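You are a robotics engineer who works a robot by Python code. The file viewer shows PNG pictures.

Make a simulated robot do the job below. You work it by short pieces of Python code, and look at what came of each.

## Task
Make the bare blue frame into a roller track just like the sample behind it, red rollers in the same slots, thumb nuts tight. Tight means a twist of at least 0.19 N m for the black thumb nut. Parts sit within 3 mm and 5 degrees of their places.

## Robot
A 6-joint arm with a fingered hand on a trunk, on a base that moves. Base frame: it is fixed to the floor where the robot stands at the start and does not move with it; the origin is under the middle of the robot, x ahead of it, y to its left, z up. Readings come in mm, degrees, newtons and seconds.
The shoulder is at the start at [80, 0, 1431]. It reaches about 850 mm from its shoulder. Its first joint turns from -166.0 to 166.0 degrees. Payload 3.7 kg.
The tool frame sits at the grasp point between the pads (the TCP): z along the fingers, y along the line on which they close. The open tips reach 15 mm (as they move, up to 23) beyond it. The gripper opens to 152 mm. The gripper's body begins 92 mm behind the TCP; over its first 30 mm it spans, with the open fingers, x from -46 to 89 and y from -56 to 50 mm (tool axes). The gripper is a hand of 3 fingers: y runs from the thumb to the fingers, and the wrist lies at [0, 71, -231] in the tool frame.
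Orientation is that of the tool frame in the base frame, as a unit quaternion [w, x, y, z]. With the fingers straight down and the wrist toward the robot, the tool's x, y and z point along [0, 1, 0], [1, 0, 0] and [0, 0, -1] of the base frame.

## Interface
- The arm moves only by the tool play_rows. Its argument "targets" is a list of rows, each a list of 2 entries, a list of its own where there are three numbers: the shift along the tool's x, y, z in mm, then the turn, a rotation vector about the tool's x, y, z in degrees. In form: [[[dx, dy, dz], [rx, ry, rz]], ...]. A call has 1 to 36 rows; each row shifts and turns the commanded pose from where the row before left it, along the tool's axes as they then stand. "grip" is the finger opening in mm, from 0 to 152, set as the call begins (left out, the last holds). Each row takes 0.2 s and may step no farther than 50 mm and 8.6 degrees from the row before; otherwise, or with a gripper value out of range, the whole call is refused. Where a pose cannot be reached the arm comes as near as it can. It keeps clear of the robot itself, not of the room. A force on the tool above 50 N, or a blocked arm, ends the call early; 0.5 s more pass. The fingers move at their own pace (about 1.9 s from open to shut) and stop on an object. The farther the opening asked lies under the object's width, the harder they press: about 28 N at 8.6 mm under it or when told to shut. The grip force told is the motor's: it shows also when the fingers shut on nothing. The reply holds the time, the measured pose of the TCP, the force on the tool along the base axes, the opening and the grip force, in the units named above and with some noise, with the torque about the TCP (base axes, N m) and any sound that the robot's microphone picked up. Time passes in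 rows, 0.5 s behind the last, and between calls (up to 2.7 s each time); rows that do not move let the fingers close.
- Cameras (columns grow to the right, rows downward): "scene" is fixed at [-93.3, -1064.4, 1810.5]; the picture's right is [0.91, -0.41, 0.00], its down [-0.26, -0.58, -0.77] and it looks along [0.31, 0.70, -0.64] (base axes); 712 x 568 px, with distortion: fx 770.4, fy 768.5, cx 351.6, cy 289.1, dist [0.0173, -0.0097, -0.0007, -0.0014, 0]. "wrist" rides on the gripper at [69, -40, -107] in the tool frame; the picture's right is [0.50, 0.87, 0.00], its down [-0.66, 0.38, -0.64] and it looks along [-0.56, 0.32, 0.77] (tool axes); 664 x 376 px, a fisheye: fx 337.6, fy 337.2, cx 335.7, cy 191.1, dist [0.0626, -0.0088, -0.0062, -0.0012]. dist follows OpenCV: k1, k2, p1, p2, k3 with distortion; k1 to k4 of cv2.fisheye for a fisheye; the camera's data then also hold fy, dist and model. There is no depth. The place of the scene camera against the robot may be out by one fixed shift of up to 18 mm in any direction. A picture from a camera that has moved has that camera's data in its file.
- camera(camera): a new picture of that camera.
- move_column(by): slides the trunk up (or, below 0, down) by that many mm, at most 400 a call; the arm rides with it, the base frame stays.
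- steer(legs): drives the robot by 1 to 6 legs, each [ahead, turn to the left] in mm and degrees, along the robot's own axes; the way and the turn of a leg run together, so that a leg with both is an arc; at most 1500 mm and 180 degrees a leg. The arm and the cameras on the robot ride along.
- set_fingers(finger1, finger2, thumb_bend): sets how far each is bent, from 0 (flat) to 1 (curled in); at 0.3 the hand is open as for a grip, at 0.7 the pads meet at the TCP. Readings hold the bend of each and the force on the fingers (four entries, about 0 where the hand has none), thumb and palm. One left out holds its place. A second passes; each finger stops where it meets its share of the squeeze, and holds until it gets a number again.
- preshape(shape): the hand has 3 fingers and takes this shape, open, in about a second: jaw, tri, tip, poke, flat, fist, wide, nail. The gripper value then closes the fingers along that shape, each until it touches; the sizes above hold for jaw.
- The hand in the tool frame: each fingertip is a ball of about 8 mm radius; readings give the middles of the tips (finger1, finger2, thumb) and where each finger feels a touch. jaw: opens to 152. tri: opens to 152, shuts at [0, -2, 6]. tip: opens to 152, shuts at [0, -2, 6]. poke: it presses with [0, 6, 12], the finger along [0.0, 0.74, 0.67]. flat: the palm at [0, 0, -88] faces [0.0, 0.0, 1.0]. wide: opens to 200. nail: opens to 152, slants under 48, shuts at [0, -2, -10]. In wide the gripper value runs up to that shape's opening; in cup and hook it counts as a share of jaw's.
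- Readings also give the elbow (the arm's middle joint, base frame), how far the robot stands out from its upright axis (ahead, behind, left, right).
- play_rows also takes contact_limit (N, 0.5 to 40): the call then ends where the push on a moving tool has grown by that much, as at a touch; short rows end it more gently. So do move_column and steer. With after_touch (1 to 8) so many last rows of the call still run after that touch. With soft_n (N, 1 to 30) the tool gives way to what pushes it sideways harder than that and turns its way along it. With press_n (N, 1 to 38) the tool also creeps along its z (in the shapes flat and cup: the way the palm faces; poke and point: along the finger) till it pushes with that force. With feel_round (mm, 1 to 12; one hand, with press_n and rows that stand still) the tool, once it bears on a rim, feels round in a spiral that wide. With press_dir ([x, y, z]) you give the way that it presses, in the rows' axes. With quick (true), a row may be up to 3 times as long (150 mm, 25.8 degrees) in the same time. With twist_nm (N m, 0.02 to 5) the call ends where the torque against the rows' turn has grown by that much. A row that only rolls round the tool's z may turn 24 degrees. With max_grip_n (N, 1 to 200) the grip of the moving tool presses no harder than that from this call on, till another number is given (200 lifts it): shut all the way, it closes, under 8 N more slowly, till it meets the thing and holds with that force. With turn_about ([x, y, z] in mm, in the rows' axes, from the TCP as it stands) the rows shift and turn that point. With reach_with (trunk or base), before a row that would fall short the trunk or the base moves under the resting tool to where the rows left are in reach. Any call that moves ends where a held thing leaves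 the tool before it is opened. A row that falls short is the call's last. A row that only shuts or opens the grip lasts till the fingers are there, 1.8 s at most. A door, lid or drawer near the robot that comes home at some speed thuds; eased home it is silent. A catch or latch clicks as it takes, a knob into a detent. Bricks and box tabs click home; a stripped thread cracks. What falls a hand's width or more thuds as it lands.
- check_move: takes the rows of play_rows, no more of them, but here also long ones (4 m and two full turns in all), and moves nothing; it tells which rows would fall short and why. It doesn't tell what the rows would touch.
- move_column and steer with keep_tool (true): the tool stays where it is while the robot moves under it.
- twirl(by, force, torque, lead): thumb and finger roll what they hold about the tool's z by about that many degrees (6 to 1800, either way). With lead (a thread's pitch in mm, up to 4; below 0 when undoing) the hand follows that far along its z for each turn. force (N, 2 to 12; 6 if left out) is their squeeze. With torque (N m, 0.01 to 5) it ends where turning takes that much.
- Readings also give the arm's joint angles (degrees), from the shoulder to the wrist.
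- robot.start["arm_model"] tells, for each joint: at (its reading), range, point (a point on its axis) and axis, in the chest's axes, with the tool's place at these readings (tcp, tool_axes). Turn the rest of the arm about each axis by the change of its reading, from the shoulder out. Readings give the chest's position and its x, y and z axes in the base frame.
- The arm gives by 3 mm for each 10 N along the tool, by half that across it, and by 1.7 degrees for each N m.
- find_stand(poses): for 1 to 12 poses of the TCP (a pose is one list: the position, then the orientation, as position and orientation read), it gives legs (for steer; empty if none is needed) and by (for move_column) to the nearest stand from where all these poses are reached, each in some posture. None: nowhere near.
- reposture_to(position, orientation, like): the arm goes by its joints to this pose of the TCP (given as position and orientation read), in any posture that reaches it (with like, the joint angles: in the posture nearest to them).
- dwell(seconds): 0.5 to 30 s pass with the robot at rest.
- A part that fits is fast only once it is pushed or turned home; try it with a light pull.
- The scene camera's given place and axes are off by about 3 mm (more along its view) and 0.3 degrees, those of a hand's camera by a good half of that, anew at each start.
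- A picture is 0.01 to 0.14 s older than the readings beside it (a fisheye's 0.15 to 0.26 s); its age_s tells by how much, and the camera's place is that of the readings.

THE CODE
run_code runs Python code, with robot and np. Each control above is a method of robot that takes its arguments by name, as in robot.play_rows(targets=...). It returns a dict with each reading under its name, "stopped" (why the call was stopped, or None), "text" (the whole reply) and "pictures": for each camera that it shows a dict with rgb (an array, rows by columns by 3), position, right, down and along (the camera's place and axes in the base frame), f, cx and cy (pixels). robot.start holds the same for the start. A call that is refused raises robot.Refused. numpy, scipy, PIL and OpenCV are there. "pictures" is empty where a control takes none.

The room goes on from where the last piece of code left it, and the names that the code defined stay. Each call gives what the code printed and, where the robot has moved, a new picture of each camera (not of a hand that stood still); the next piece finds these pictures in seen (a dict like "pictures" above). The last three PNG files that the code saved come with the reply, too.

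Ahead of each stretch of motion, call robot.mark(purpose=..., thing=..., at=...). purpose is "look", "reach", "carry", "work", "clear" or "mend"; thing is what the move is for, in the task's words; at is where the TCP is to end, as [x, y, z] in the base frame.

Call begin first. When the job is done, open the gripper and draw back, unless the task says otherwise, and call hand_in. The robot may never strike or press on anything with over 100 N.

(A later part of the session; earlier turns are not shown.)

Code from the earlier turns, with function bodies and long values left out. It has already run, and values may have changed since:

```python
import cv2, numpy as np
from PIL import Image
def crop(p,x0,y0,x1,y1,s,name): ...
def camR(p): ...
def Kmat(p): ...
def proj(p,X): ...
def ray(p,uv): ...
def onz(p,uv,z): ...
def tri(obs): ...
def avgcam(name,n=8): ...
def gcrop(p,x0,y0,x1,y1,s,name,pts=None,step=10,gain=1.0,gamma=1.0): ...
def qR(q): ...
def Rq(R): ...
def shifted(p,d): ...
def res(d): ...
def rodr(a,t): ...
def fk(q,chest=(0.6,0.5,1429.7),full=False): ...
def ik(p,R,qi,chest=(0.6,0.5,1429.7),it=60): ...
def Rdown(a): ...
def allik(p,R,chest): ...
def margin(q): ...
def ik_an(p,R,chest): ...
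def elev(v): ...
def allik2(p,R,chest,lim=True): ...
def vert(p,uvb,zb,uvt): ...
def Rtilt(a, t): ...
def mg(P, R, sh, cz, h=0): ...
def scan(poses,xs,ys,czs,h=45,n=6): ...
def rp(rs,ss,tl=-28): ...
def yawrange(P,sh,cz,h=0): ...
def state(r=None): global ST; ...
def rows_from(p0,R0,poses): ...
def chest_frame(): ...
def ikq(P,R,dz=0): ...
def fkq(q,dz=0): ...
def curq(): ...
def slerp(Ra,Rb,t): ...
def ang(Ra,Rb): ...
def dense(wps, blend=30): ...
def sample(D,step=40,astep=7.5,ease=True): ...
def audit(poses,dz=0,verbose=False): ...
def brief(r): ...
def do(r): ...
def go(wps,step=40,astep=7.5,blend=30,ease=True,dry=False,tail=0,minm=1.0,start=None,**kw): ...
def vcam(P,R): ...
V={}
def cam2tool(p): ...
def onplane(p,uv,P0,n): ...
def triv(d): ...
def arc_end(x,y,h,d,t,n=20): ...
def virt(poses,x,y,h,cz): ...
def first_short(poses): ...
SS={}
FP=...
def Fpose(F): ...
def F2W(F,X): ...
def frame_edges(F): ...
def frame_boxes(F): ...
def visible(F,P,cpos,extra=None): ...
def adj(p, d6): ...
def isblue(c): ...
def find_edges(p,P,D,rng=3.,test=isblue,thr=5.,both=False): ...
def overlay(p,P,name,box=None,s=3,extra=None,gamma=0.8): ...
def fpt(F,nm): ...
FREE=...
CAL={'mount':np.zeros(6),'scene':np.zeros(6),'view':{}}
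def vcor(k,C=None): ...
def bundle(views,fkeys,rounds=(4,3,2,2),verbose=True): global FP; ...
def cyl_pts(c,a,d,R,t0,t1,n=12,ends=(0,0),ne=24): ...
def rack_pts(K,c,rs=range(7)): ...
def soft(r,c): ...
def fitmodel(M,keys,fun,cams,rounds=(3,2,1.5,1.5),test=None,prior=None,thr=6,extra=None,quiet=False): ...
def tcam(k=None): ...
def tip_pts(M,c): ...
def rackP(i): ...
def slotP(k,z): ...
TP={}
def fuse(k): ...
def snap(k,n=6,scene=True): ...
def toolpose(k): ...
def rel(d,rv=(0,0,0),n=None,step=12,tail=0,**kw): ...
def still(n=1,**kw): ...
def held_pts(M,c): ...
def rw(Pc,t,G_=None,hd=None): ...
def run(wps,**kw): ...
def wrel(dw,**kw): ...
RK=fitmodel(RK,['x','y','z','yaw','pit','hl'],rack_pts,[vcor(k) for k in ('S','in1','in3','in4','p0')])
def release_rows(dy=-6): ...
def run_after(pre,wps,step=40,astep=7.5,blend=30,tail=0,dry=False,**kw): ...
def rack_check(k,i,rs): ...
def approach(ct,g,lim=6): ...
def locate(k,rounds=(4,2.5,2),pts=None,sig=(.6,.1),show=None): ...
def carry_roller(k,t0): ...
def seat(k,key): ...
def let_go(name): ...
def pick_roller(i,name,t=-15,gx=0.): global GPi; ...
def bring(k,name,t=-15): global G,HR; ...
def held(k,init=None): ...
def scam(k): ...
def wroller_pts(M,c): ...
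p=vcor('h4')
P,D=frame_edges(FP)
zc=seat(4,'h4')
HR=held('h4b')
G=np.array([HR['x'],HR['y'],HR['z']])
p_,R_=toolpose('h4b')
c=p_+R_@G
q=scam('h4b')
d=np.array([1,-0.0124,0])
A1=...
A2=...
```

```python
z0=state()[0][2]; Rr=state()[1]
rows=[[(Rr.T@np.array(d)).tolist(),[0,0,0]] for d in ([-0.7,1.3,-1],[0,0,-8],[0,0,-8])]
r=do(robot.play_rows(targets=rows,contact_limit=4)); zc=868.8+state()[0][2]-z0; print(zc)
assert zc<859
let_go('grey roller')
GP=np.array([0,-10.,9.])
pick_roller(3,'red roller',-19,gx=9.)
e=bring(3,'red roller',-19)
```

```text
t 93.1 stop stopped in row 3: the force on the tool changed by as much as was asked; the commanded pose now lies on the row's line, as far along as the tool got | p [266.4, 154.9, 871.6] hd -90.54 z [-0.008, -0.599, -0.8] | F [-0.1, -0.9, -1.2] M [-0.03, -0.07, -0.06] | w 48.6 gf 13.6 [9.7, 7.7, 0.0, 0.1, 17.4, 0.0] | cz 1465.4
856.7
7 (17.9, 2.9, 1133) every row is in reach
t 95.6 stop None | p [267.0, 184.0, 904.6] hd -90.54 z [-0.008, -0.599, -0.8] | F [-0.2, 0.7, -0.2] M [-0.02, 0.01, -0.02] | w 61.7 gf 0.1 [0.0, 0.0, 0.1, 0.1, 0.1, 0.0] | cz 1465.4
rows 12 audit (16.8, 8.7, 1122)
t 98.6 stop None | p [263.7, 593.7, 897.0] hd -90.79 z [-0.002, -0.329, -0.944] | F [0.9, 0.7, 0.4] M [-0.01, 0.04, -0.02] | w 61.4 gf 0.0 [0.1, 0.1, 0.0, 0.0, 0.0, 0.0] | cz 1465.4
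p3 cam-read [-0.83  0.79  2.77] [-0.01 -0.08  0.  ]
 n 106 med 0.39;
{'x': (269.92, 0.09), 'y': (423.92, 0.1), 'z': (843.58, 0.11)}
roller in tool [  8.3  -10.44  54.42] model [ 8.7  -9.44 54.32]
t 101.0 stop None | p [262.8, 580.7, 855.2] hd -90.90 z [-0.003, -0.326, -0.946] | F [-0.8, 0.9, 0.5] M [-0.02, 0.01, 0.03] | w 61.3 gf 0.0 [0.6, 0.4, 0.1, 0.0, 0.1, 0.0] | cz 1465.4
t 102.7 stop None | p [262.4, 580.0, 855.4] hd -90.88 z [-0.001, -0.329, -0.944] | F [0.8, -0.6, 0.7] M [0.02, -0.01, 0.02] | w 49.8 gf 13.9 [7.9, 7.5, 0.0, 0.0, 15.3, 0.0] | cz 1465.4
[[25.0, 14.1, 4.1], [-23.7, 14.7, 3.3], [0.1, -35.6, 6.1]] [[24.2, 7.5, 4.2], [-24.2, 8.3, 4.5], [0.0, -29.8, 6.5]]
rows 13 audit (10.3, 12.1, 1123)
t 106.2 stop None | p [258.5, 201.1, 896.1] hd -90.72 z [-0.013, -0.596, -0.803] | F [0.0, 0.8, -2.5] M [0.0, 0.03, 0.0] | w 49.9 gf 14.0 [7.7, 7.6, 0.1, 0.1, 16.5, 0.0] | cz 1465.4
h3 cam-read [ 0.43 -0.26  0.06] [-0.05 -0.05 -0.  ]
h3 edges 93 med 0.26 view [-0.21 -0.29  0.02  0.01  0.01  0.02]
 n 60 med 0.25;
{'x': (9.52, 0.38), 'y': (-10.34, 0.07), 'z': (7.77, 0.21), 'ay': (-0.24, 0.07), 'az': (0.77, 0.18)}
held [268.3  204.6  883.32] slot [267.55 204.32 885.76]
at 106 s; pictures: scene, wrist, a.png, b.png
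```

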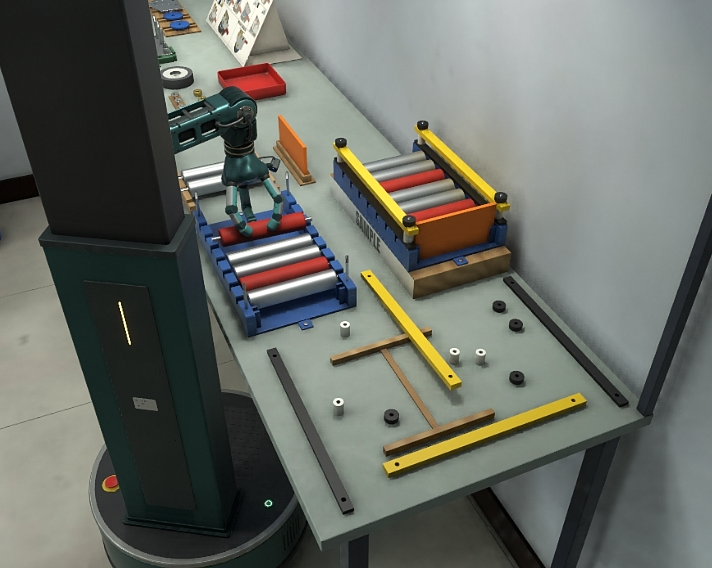

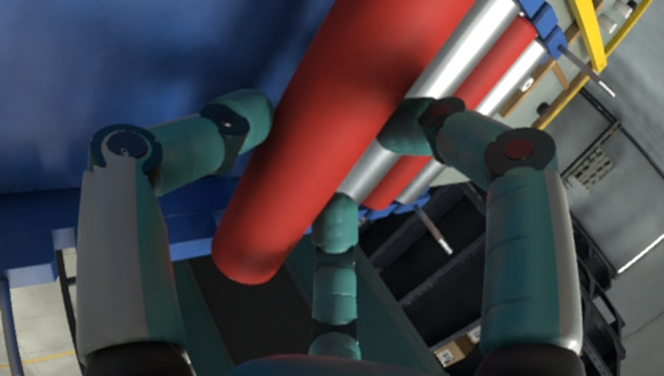

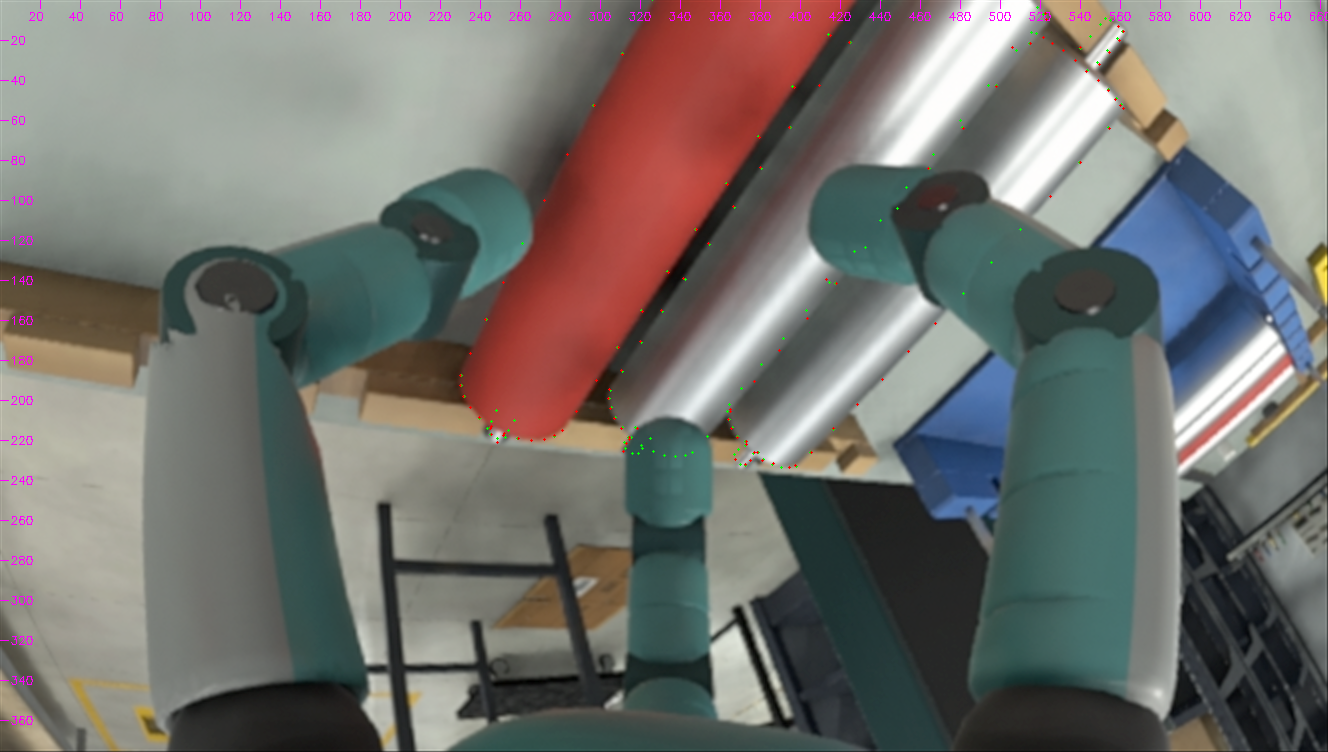

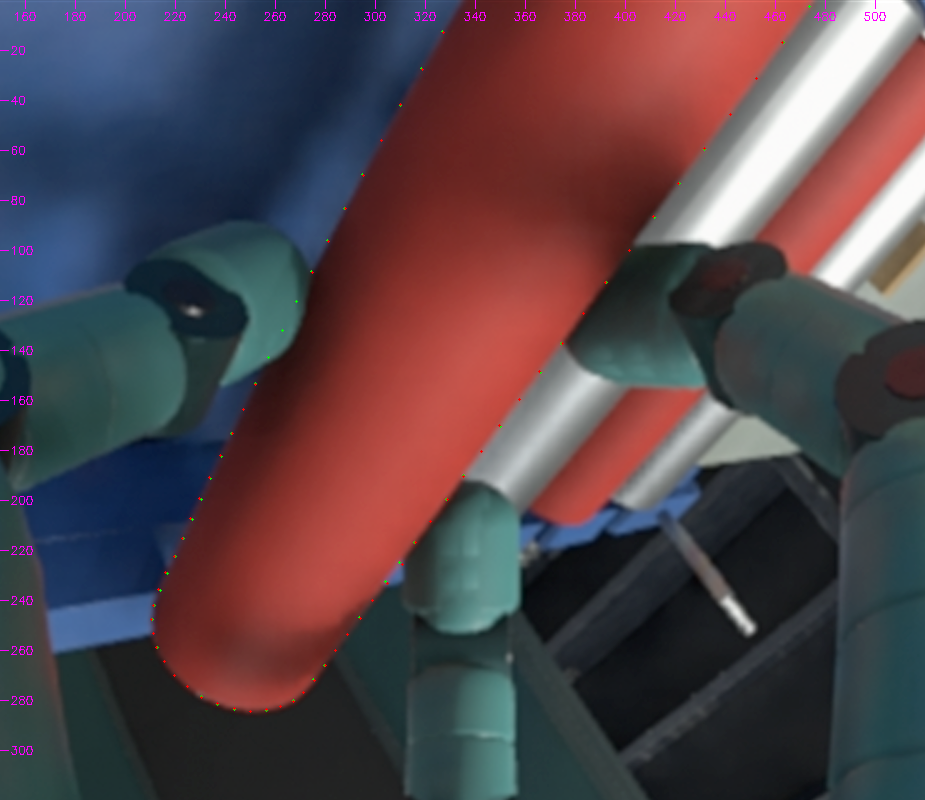

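```python
zc=seat(3,'h3'); assert zc<859
let_go('red roller')
RK.update(y=423.6)
pick_roller(2,'grey roller',-19,gx=9.)
e=bring(2,'grey roller',-19)
```

```text
t 108.2 stop stopped in row 4: the force on the tool changed by as much as was asked; the commanded pose now lies on the row's line, as far along as the tool got | p [258.5, 199.8, 869.7] hd -90.80 z [-0.011, -0.596, -0.803] | F [-0.2, 0.4, -1.4] M [0.03, -0.09, -0.02] | w 50.6 gf 13.9 [9.4, 6.8, 0.0, 0.0, 17.5, 0.0] | cz 1465.3
axle z 856.9197067430904
7 (18.5, 2.8, 1133) every row is in reach
t 110.8 stop None | p [260.0, 228.1, 903.7] hd -90.69 z [-0.011, -0.596, -0.803] | F [-0.9, 0.3, 0.2] M [0.01, -0.04, -0.01] | w 62.2 gf 0.2 [0.0, 0.0, 0.0, 0.1, 0.0, 0.1] | cz 1465.4
rows 10 audit (17.8, 6.9, 1122)
t 113.2 stop None | p [260.4, 540.3, 898.3] hd -90.89 z [-0.001, -0.327, -0.945] | F [-0.1, 0.8, 0.3] M [0.02, -0.02, 0.01] | w 62.2 gf 0.0 [0.0, 0.1, 0.1, 0.1, 0.0, 0.0] | cz 1465.4
p2 cam-read [0.39 1.7  0.8 ] [ 0.01 -0.1  -0.09]
 n 57 med 0.39;
{'x': (271.07, 0.24), 'y': (426.03, 0.14), 'z': (844.6, 0.19)}
roller in tool [ 11.48 -11.15  53.43] model [10.75 -9.04 54.8 ]
t 115.5 stop None | p [264.1, 526.3, 857.1] hd -90.75 z [0.002, -0.324, -0.946] | F [-0.1, -0.1, -0.2] M [0.0, 0.01, -0.01] | w 62.2 gf 0.1 [0.2, 0.0, 0.1, 0.0, 0.1, 0.1] | cz 1465.4
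t 116.8 stop None | p [263.2, 525.8, 857.1] hd -90.75 z [0.002, -0.324, -0.946] | F [0.8, -2.4, 3.6] M [0.02, 0.03, 0.01] | w 49.5 gf 13.8 [9.3, 9.2, 0.0, 0.1, 15.6, 0.1] | cz 1466.6
[[21.2, 11.5, 2.2], [-20.3, 11.7, 3.6], [0.0, -35.5, 6.9]] [[22.0, 6.8, 6.8], [-20.4, 7.3, 5.4], [0.4, -30.8, 6.3]]
rows 11 audit (11.1, 11.0, 1124)
t 119.9 stop None | p [260.0, 244.2, 900.6] hd -90.80 z [-0.011, -0.603, -0.798] | F [0.6, 0.5, -2.4] M [-0.05, 0.04, -0.02] | w 48.0 gf 13.7 [7.2, 8.4, 0.0, 0.0, 16.7, 0.0] | cz 1466.4
h2 cam-read [-0.13  1.53 -1.53] [-0.08 -0.17 -0.06]
h2 edges 114 med 0.26 view [-0.67 -1.17  1.54  0.09 -0.04  0.03]
 n 47 med 0.15;
{'x': (9.45, 0.39), 'y': (-12.38, 0.06), 'z': (8.15, 0.21), 'ay': (-0.21, 0.07), 'az': (-0.14, 0.17)}
held [269.07 249.12 883.78] slot [268.09 248.32 885.76]
at 120 s; pictures: scene, wrist, a.png, b.png
```

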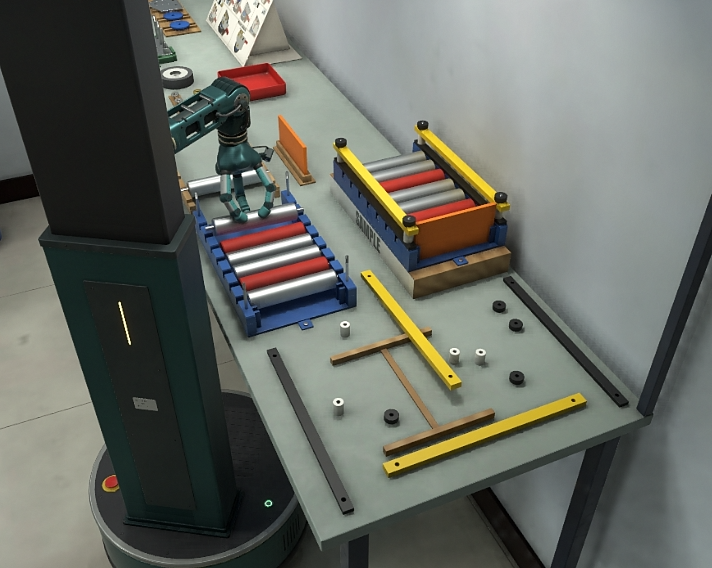

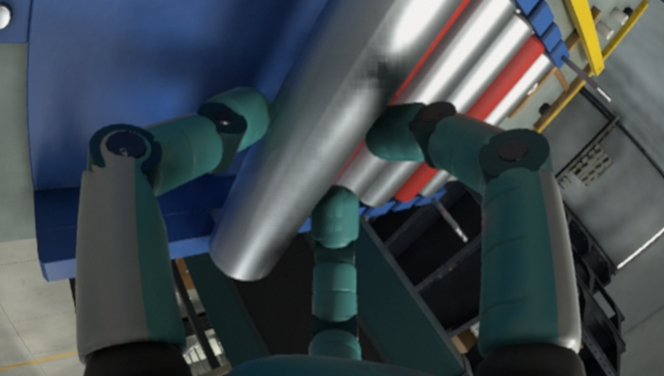

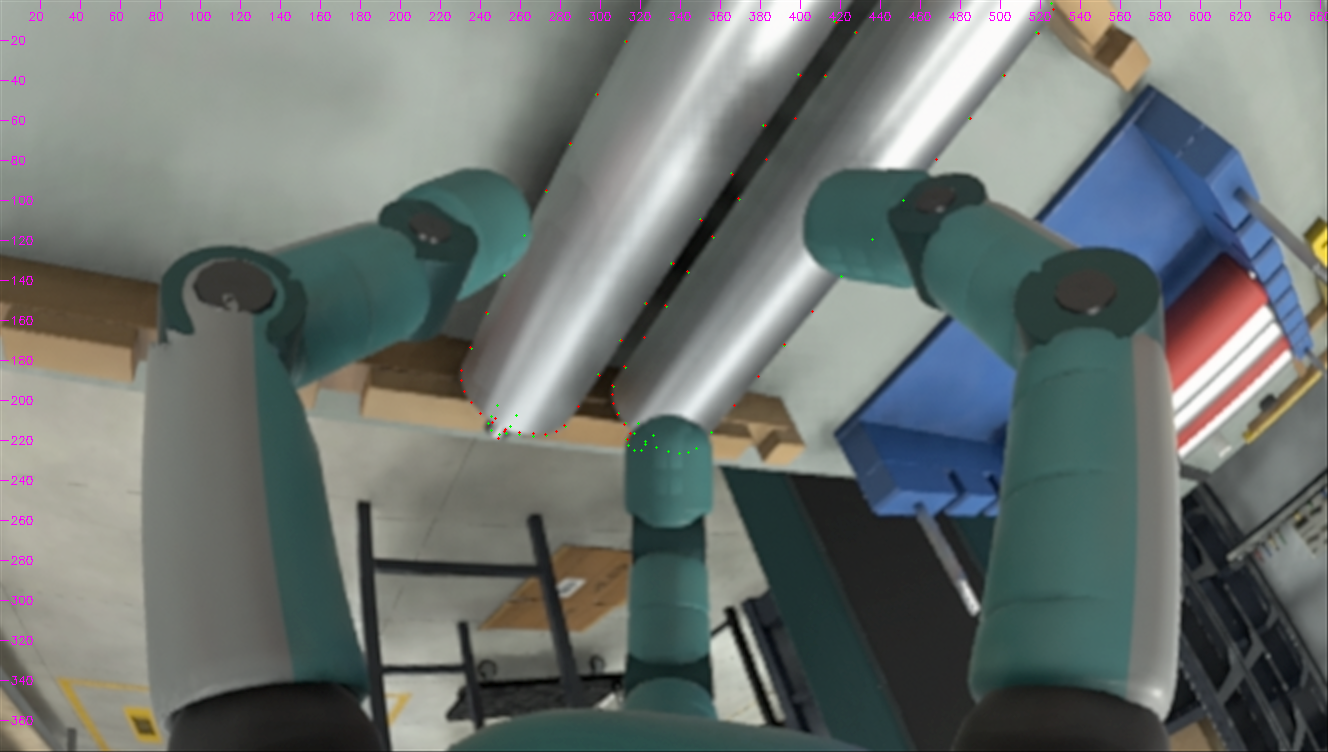

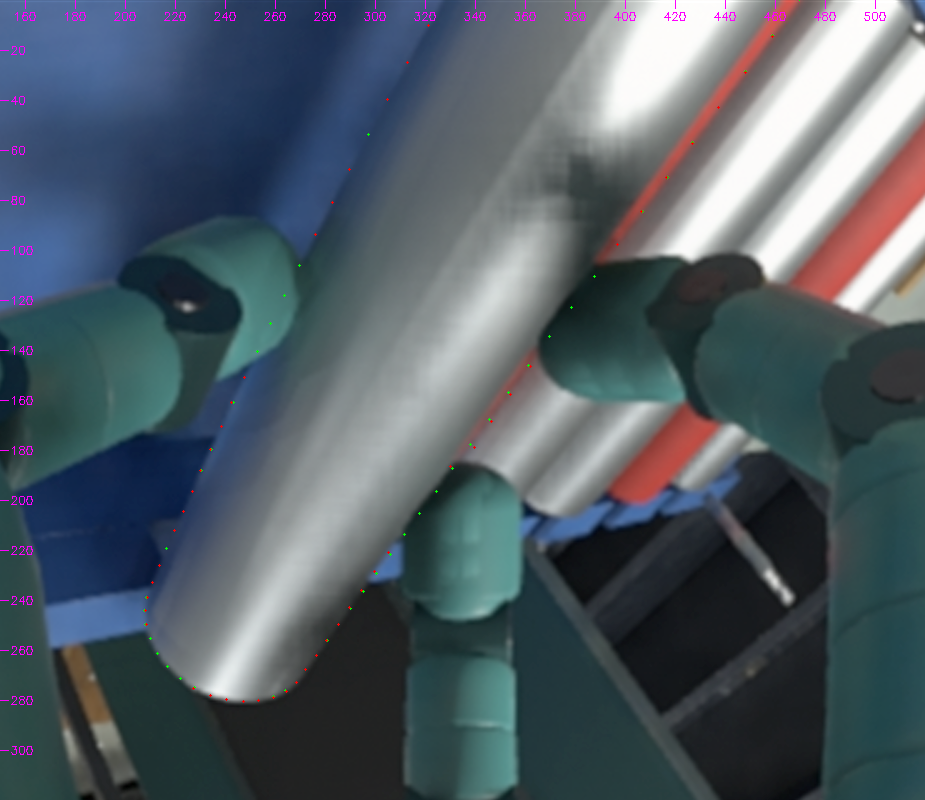

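```python
H=dict(x=7.,y=-12.8,z=12.,ay=0.,az=0.,R=19.,hl=87.6)
H=fitmodel(H,['x','y','z','ay','az'],held_pts,[tcam('h2')],rounds=(2,1.5,1.5),thr=4,prior={'x':2,'ay':1,'az':0.5})
overlay(tcam('h2'),held_pts(H,tcam()['position'])[0],'b.png',(150,0,520,320),3,extra=H['_ed'][0][1])
G=np.array([H['x'],H['y'],H['z']]); p_,R_=toolpose('h2'); c=p_+R_@G; print(c,slotP(2,68))
q=scam('h2'); overlay(q,np.vstack([wroller_pts(dict(x=c[0],y=c[1],z=c[2],yaw=-0.7),q['position'])[0],c+R_[:,0]*107,c-R_[:,0]*107]),'c.png',(195,185,325,265),10)
```

```text
n 32 med 0.11;
{'x': (6.24, 1.02), 'y': (-12.2, 0.08), 'z': (12.1, 0.32), 'ay': (-0.24, 0.08), 'az': (0.51, 0.31)}
[265.81 246.64 880.74] [268.09 248.32 885.76]
at 120 s; pictures: b.png, c.png
```

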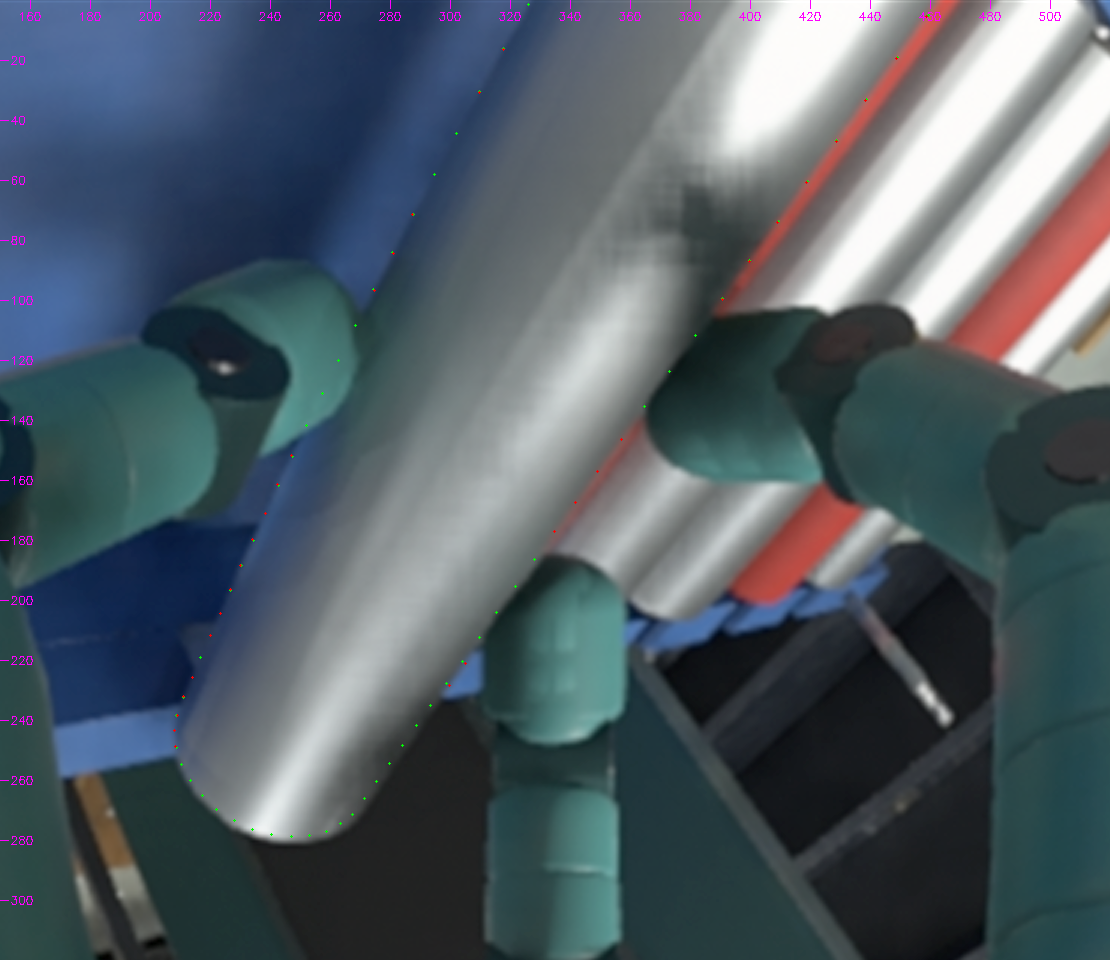

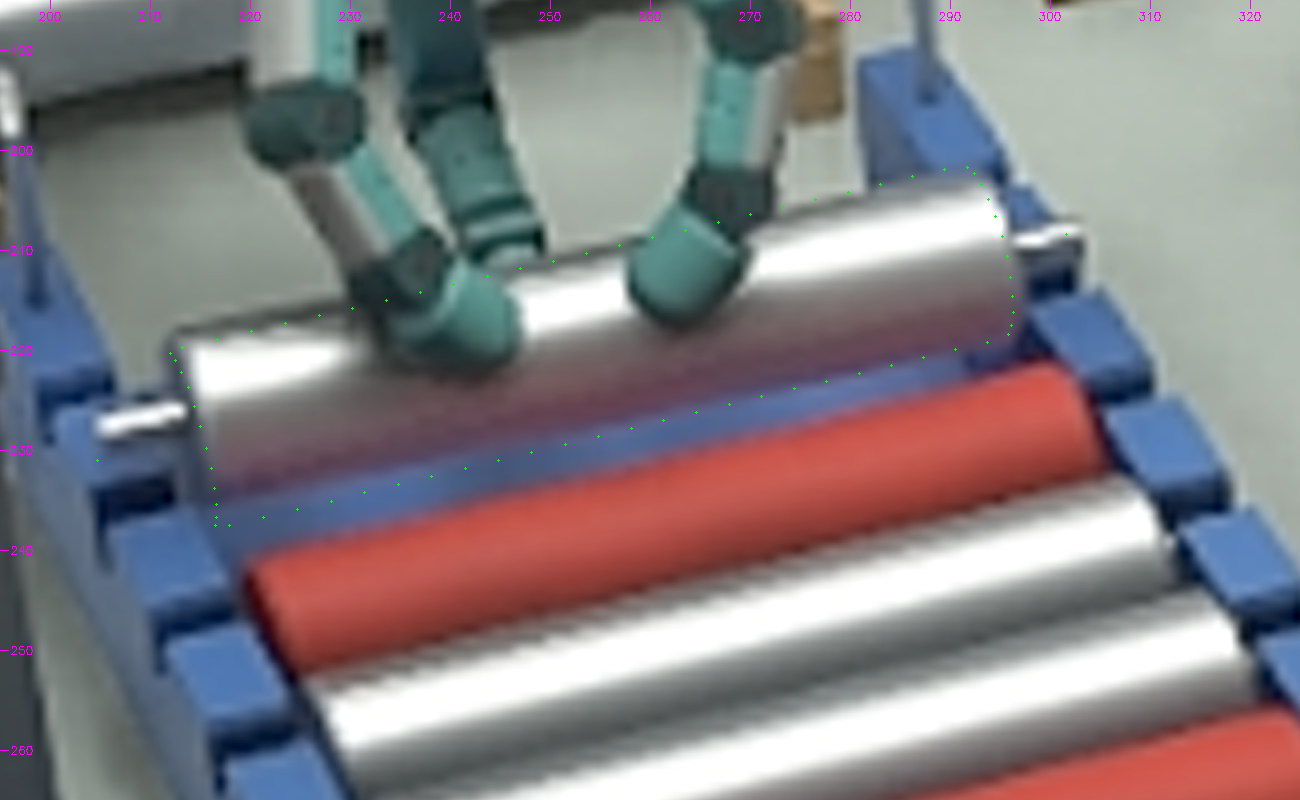

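```python
def scam_tool(k):
    # the scene camera, expressed in the tool frame of view k
    q=scam(k); p_,R_=toolpose(k); q=dict(q); q['position']=R_.T@(q['position']-p_); q['right'],q['down'],q['along']=camR(scam(k))@R_; return q
def held_pts2(M,c):
    d=np.array([1,np.radians(M['ay']),np.radians(M['az'])]); d/=np.linalg.norm(d); a=np.array([M['x'],M['y'],M['z']])
    return cyl_pts(c,a,d,M['R'],-M['hl'],M['hl'],30,(1,1),30)
def held2(k,H):
    H=fitmodel(H,['x','y','z','ay','az'],held_pts2,[tcam(k),scam_tool(k)],rounds=(2,2,1.5,1.5),thr=4,prior={'x':2,'ay':1,'az':2})
    overlay(tcam(k),held_pts(H,tcam()['position'])[0],'b.png',(150,0,520,320),2.5,extra=H['_ed'][0][1])
    q=scam_tool(k); d=np.array([1,np.radians(H['ay']),np.radians(H['az'])]); g=np.array([H['x'],H['y'],H['z']])
    overlay(q,np.vstack([held_pts2(H,q['position'])[0],g+d*107,g-d*107]),'c.png')
    p_,R_=toolpose(k); print('centre',p_+R_@g,'ends',p_+R_@(g-d*101),p_+R_@(g+d*101)); return H
H=held2('h2',dict(x=9.,y=-12.3,z=10.,ay=-0.2,az=2.,R=19.,hl=87.6))
print(F2W(FP,[(-101,88,68),(101,88,68)]))
```

```text
n 48 med 0.22; n 67 med 0.32;
{'x': (8.15, 0.28), 'y': (-12.36, 0.06), 'z': (10.85, 0.15), 'ay': (-0.29, 0.06), 'az': (1.41, 0.14)}
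centre [267.73 247.49 881.64] ends [166.77 250.04 884.31] [368.7  244.95 878.98]
[[167.1  249.57 885.76]
 [369.09 247.07 885.76]]
at 120 s; pictures: b.png, c.png
```

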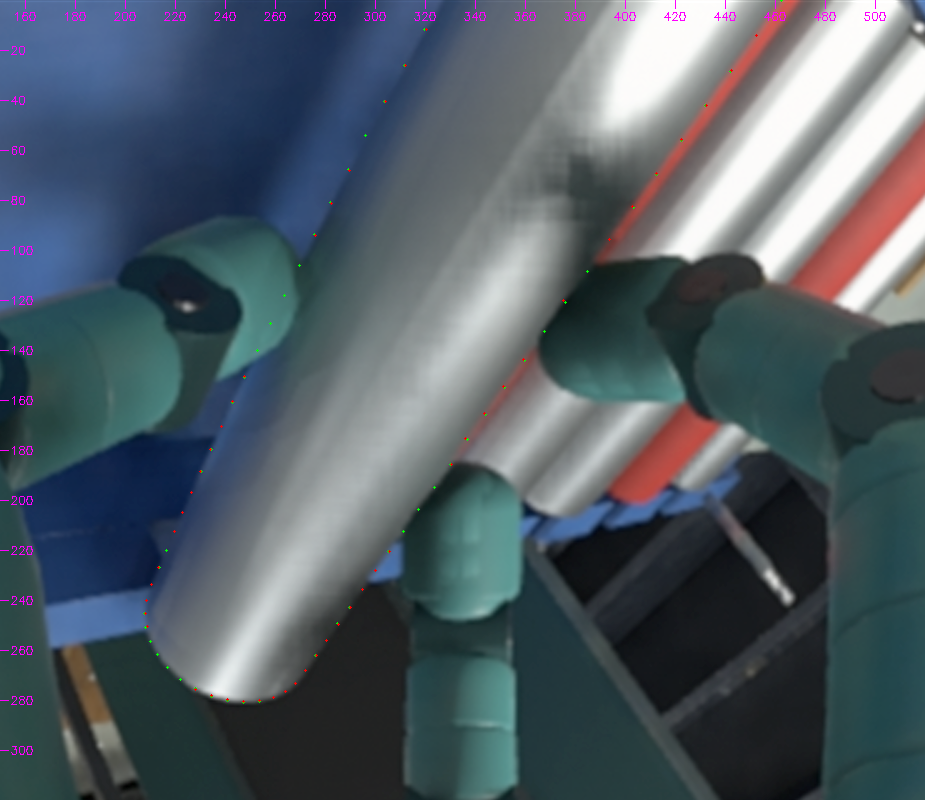

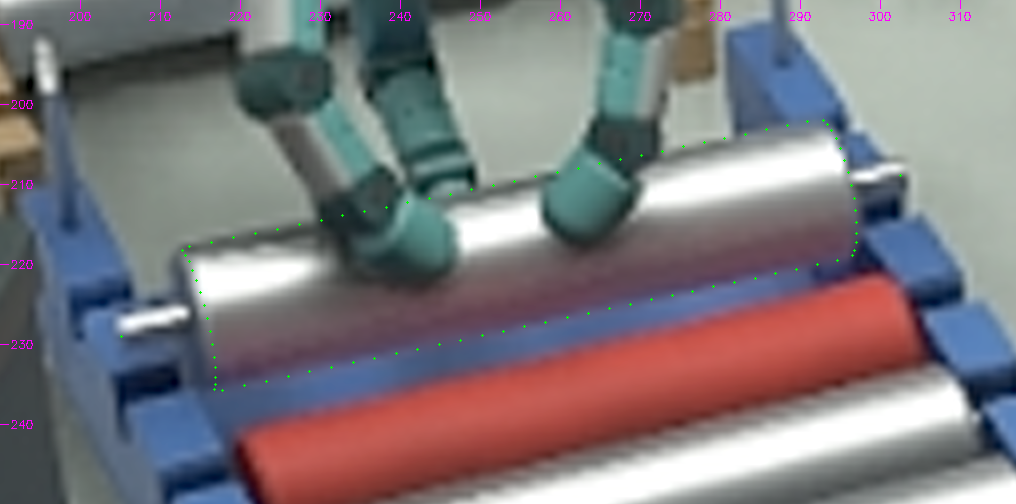

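```python
def rot_between(a,b):
    a=a/np.linalg.norm(a); b=b/np.linalg.norm(b); v=np.cross(a,b); s=np.linalg.norm(v)
    return np.eye(3) if s<1e-9 else rodr(v/s,np.arctan2(s,a@b))
def seat2(k,key,H):
    global G
    p_,R_=toolpose(key); G=np.array([H['x'],H['y'],H['z']]); c=p_+R_@G; d=R_@np.array([1,np.radians(H['ay']),np.radians(H['az'])])
    R2=rot_between(d,Fpose(FP)[1][:,0])@R_; zs=[c[2]-FP['z0']-4,52,43,34.5]
    rows=rows_from(p_,R_,[(slotP(k,z)-R2@G,R2) for z in zs]); z0=(state()[0]+state()[1]@G)[2]
    do(robot.play_rows(targets=rows,contact_limit=4)); zc=c[2]+(state()[0]+state()[1]@G)[2]-z0; print('axle z',zc); return zc
zc=seat2(2,'h2',H); assert zc<859.5
let_go('grey roller')
RK.update(y=424.5); GP=np.array([0,-10.,7.5])
pick_roller(1,'grey roller',-19,gx=0.)
G=np.array([0,-11,7.5]); robot.mark(purpose='carry',thing='grey roller',at=slotP(1,50).tolist())
run(carry_roller(1,-19),tail=2,blend=25,step=45); snap('h1'); locate('h1')
H=held2('h1',held('h1')); print(F2W(FP,[(-101,132,68),(101,132,68)]))
```

```text
t 121.8 stop stopped in row 4: the force on the tool changed by as much as was asked; the commanded pose now lies on the row's line, as far along as the tool got | p [260.5, 245.7, 874.0] hd -90.03 z [0.018, -0.607, -0.795] | F [0.3, 0.0, -1.9] M [-0.02, 0.0, 0.01] | w 47.6 gf 14.0 [8.1, 7.8, 0.0, 0.1, 16.9, 0.1] | cz 1464.4
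axle z 855.2548845800037
7 (18.8, 2.5, 1128) every row is in reach
t 124.2 stop None | p [258.8, 276.5, 905.5] hd -89.92 z [0.019, -0.607, -0.795] | F [-0.1, 0.4, 0.8] M [-0.02, -0.03, 0.0] | w 62.9 gf 0.1 [0.0, 0.1, 0.0, 0.0, 0.0, 0.1] | cz 1464.5
rows 7 audit (18.2, 4.8, 1121)
t 126.2 stop None | p [271.4, 486.7, 898.5] hd -90.94 z [-0.007, -0.324, -0.946] | F [-0.8, 0.3, 0.7] M [0.0, -0.03, -0.01] | w 63.0 gf 0.0 [0.2, 0.0, 0.0, 0.1, 0.1, 0.1] | cz 1464.9
p1 cam-read [-0.84  0.11  0.94] [-0.03  0.08  0.01]
 n 34 med 0.23;
{'x': (271.17, 0.6), 'y': (424.61, 0.26), 'z': (844.08, 0.46)}
roller in tool [  0.91 -10.09  54.57] model [  0.04 -10.    54.68]
t 128.6 stop None | p [271.9, 471.3, 853.4] hd -90.94 z [-0.007, -0.324, -0.946] | F [0.6, -0.1, 0.2] M [0.0, -0.01, -0.02] | w 63.0 gf 0.1 [0.1, 0.0, 0.1, 0.0, 0.0, 0.0] | cz 1464.9
t 129.9 stop None | p [273.1, 470.8, 854.2] hd -90.94 z [-0.007, -0.324, -0.946] | F [0.0, -1.1, -0.6] M [-0.02, -0.02, -0.04] | w 48.7 gf 14.1 [8.1, 8.9, 0.1, 0.0, 16.8, 0.0] | cz 1464.9
[[21.0, 12.3, 2.4], [-20.8, 11.7, 4.4], [-0.2, -36.6, 6.5]] [[20.3, 5.9, 4.5], [-21.3, 6.2, 4.5], [0.8, -30.5, 5.6]]
rows 10 audit (11.5, 10.2, 1122)
t 132.4 stop None | p [267.8, 287.7, 896.9] hd -90.62 z [-0.007, -0.601, -0.799] | F [-0.7, 0.5, -2.6] M [-0.01, 0.02, -0.02] | w 48.0 gf 14.1 [7.9, 8.5, 0.0, 0.0, 17.5, 0.0] | cz 1464.9
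h1 cam-read [-0.59 -0.23 -0.27] [-0.06 -0.07  0.01]
h1 edges 123 med 0.22 view [-0.09 -0.52  0.15  0.08  0.06  0.07]
 n 51 med 0.18;
{'x': (0.67, 0.38), 'y': (-12.47, 0.07), 'z': (5.46, 0.21), 'ay': (0.07, 0.07), 'az': (-0.14, 0.18)}
 n 46 med 0.19; n 67 med 0.17;
{'x': (-0.56, 0.28), 'y': (-12.33, 0.06), 'z': (5.89, 0.15), 'ay': (0.06, 0.06), 'az': (-0.27, 0.13)}
centre [267.45 293.7  884.08] ends [166.45 294.53 883.56] [368.44 292.87 884.61]
[[167.65 293.57 885.76]
 [369.63 291.06 885.76]]
at 132 s; pictures: scene, wrist, a.png, b.png, c.png
```

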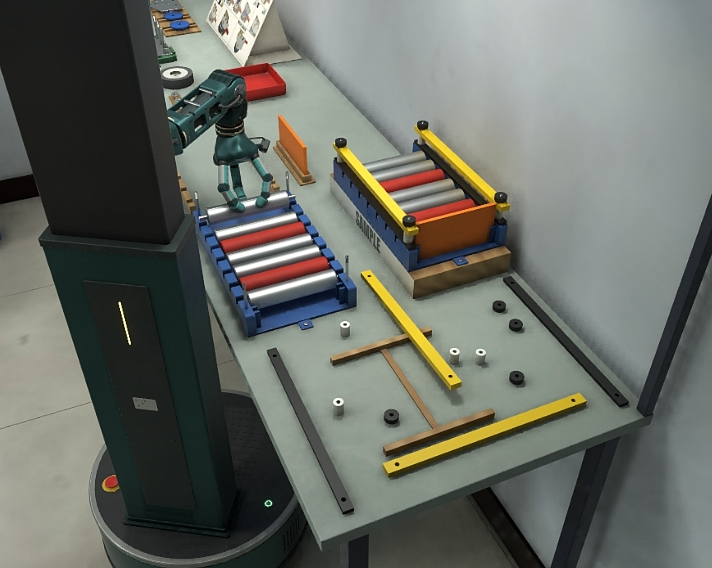

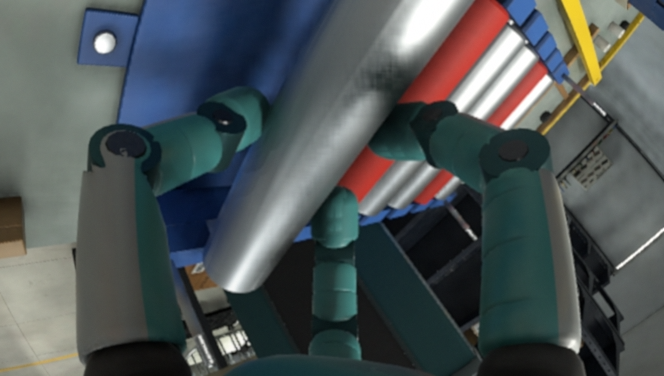

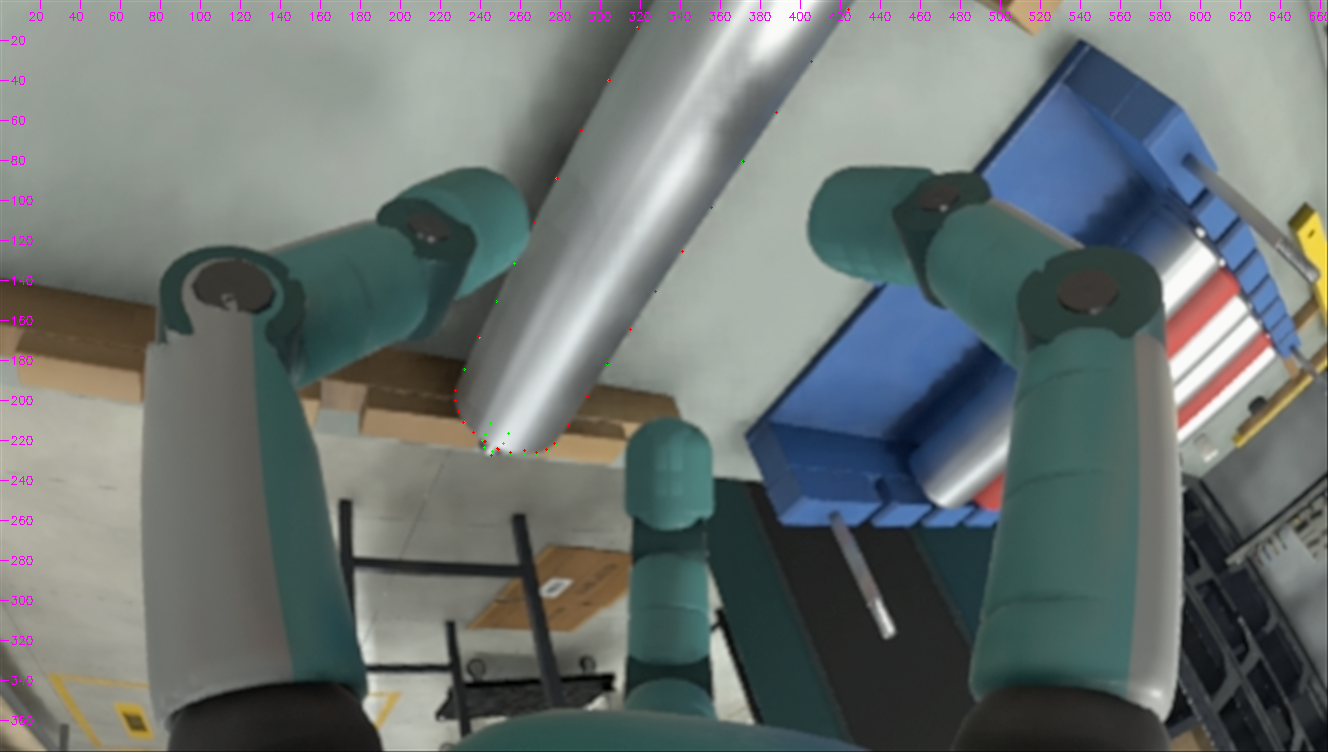

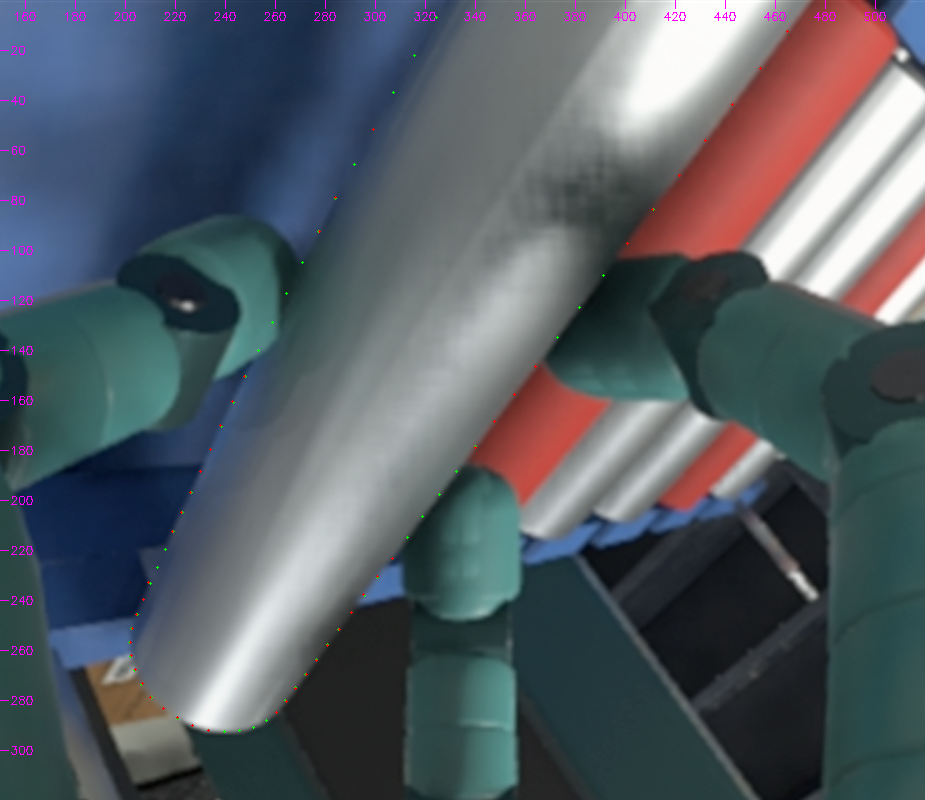

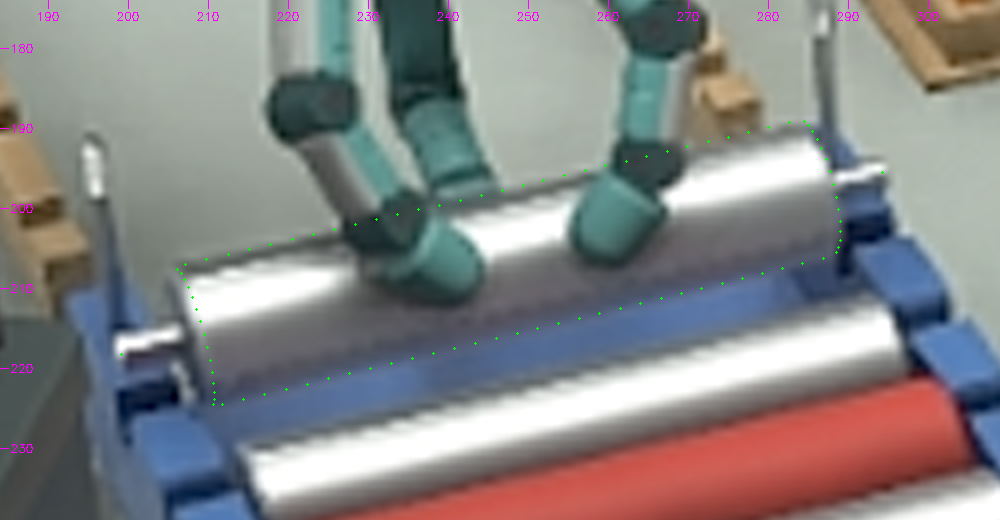

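```python
zc=seat2(1,'h1',H); assert zc<859.5
let_go('grey roller')
SS['rollers']=avgcam('scene',10)
gcrop(V['p6'],600,0,664,100,10,'a.png',step=5)
q=scam('rollers')
A1=gcrop(q,236,292,270,334,18,None,step=5,gamma=0.6); A2=gcrop(q,326,270,360,312,18,None,step=5,gamma=0.6); Image.fromarray(np.hstack([A1,A2])).save('b.png')
gcrop(q,268,108,322,190,13,'c.png',step=5)
```

```text
t 134.5 stop stopped in row 4: the force on the tool changed by as much as was asked; the commanded pose now lies on the row's line, as far along as the tool got | p [268.2, 286.8, 868.3] hd -90.65 z [-0.009, -0.598, -0.802] | F [0.3, -0.2, -1.4] M [0.01, 0.05, -0.01] | w 48.0 gf 13.7 [7.9, 8.8, 0.1, 0.0, 17.7, 0.1] | cz 1463.9
axle z 855.5072575406884
7 (17.9, 2.5, 1122) every row is in reach
t 136.9 stop None | p [269.8, 317.6, 902.4] hd -90.76 z [-0.009, -0.599, -0.8] | F [0.2, 0.1, -0.1] M [0.01, -0.02, -0.01] | w 62.7 gf 0.1 [0.0, 0.0, 0.0, 0.0, 0.1, 0.0] | cz 1464.0
at 137 s; pictures: scene, wrist, a.png, b.png, c.png
```

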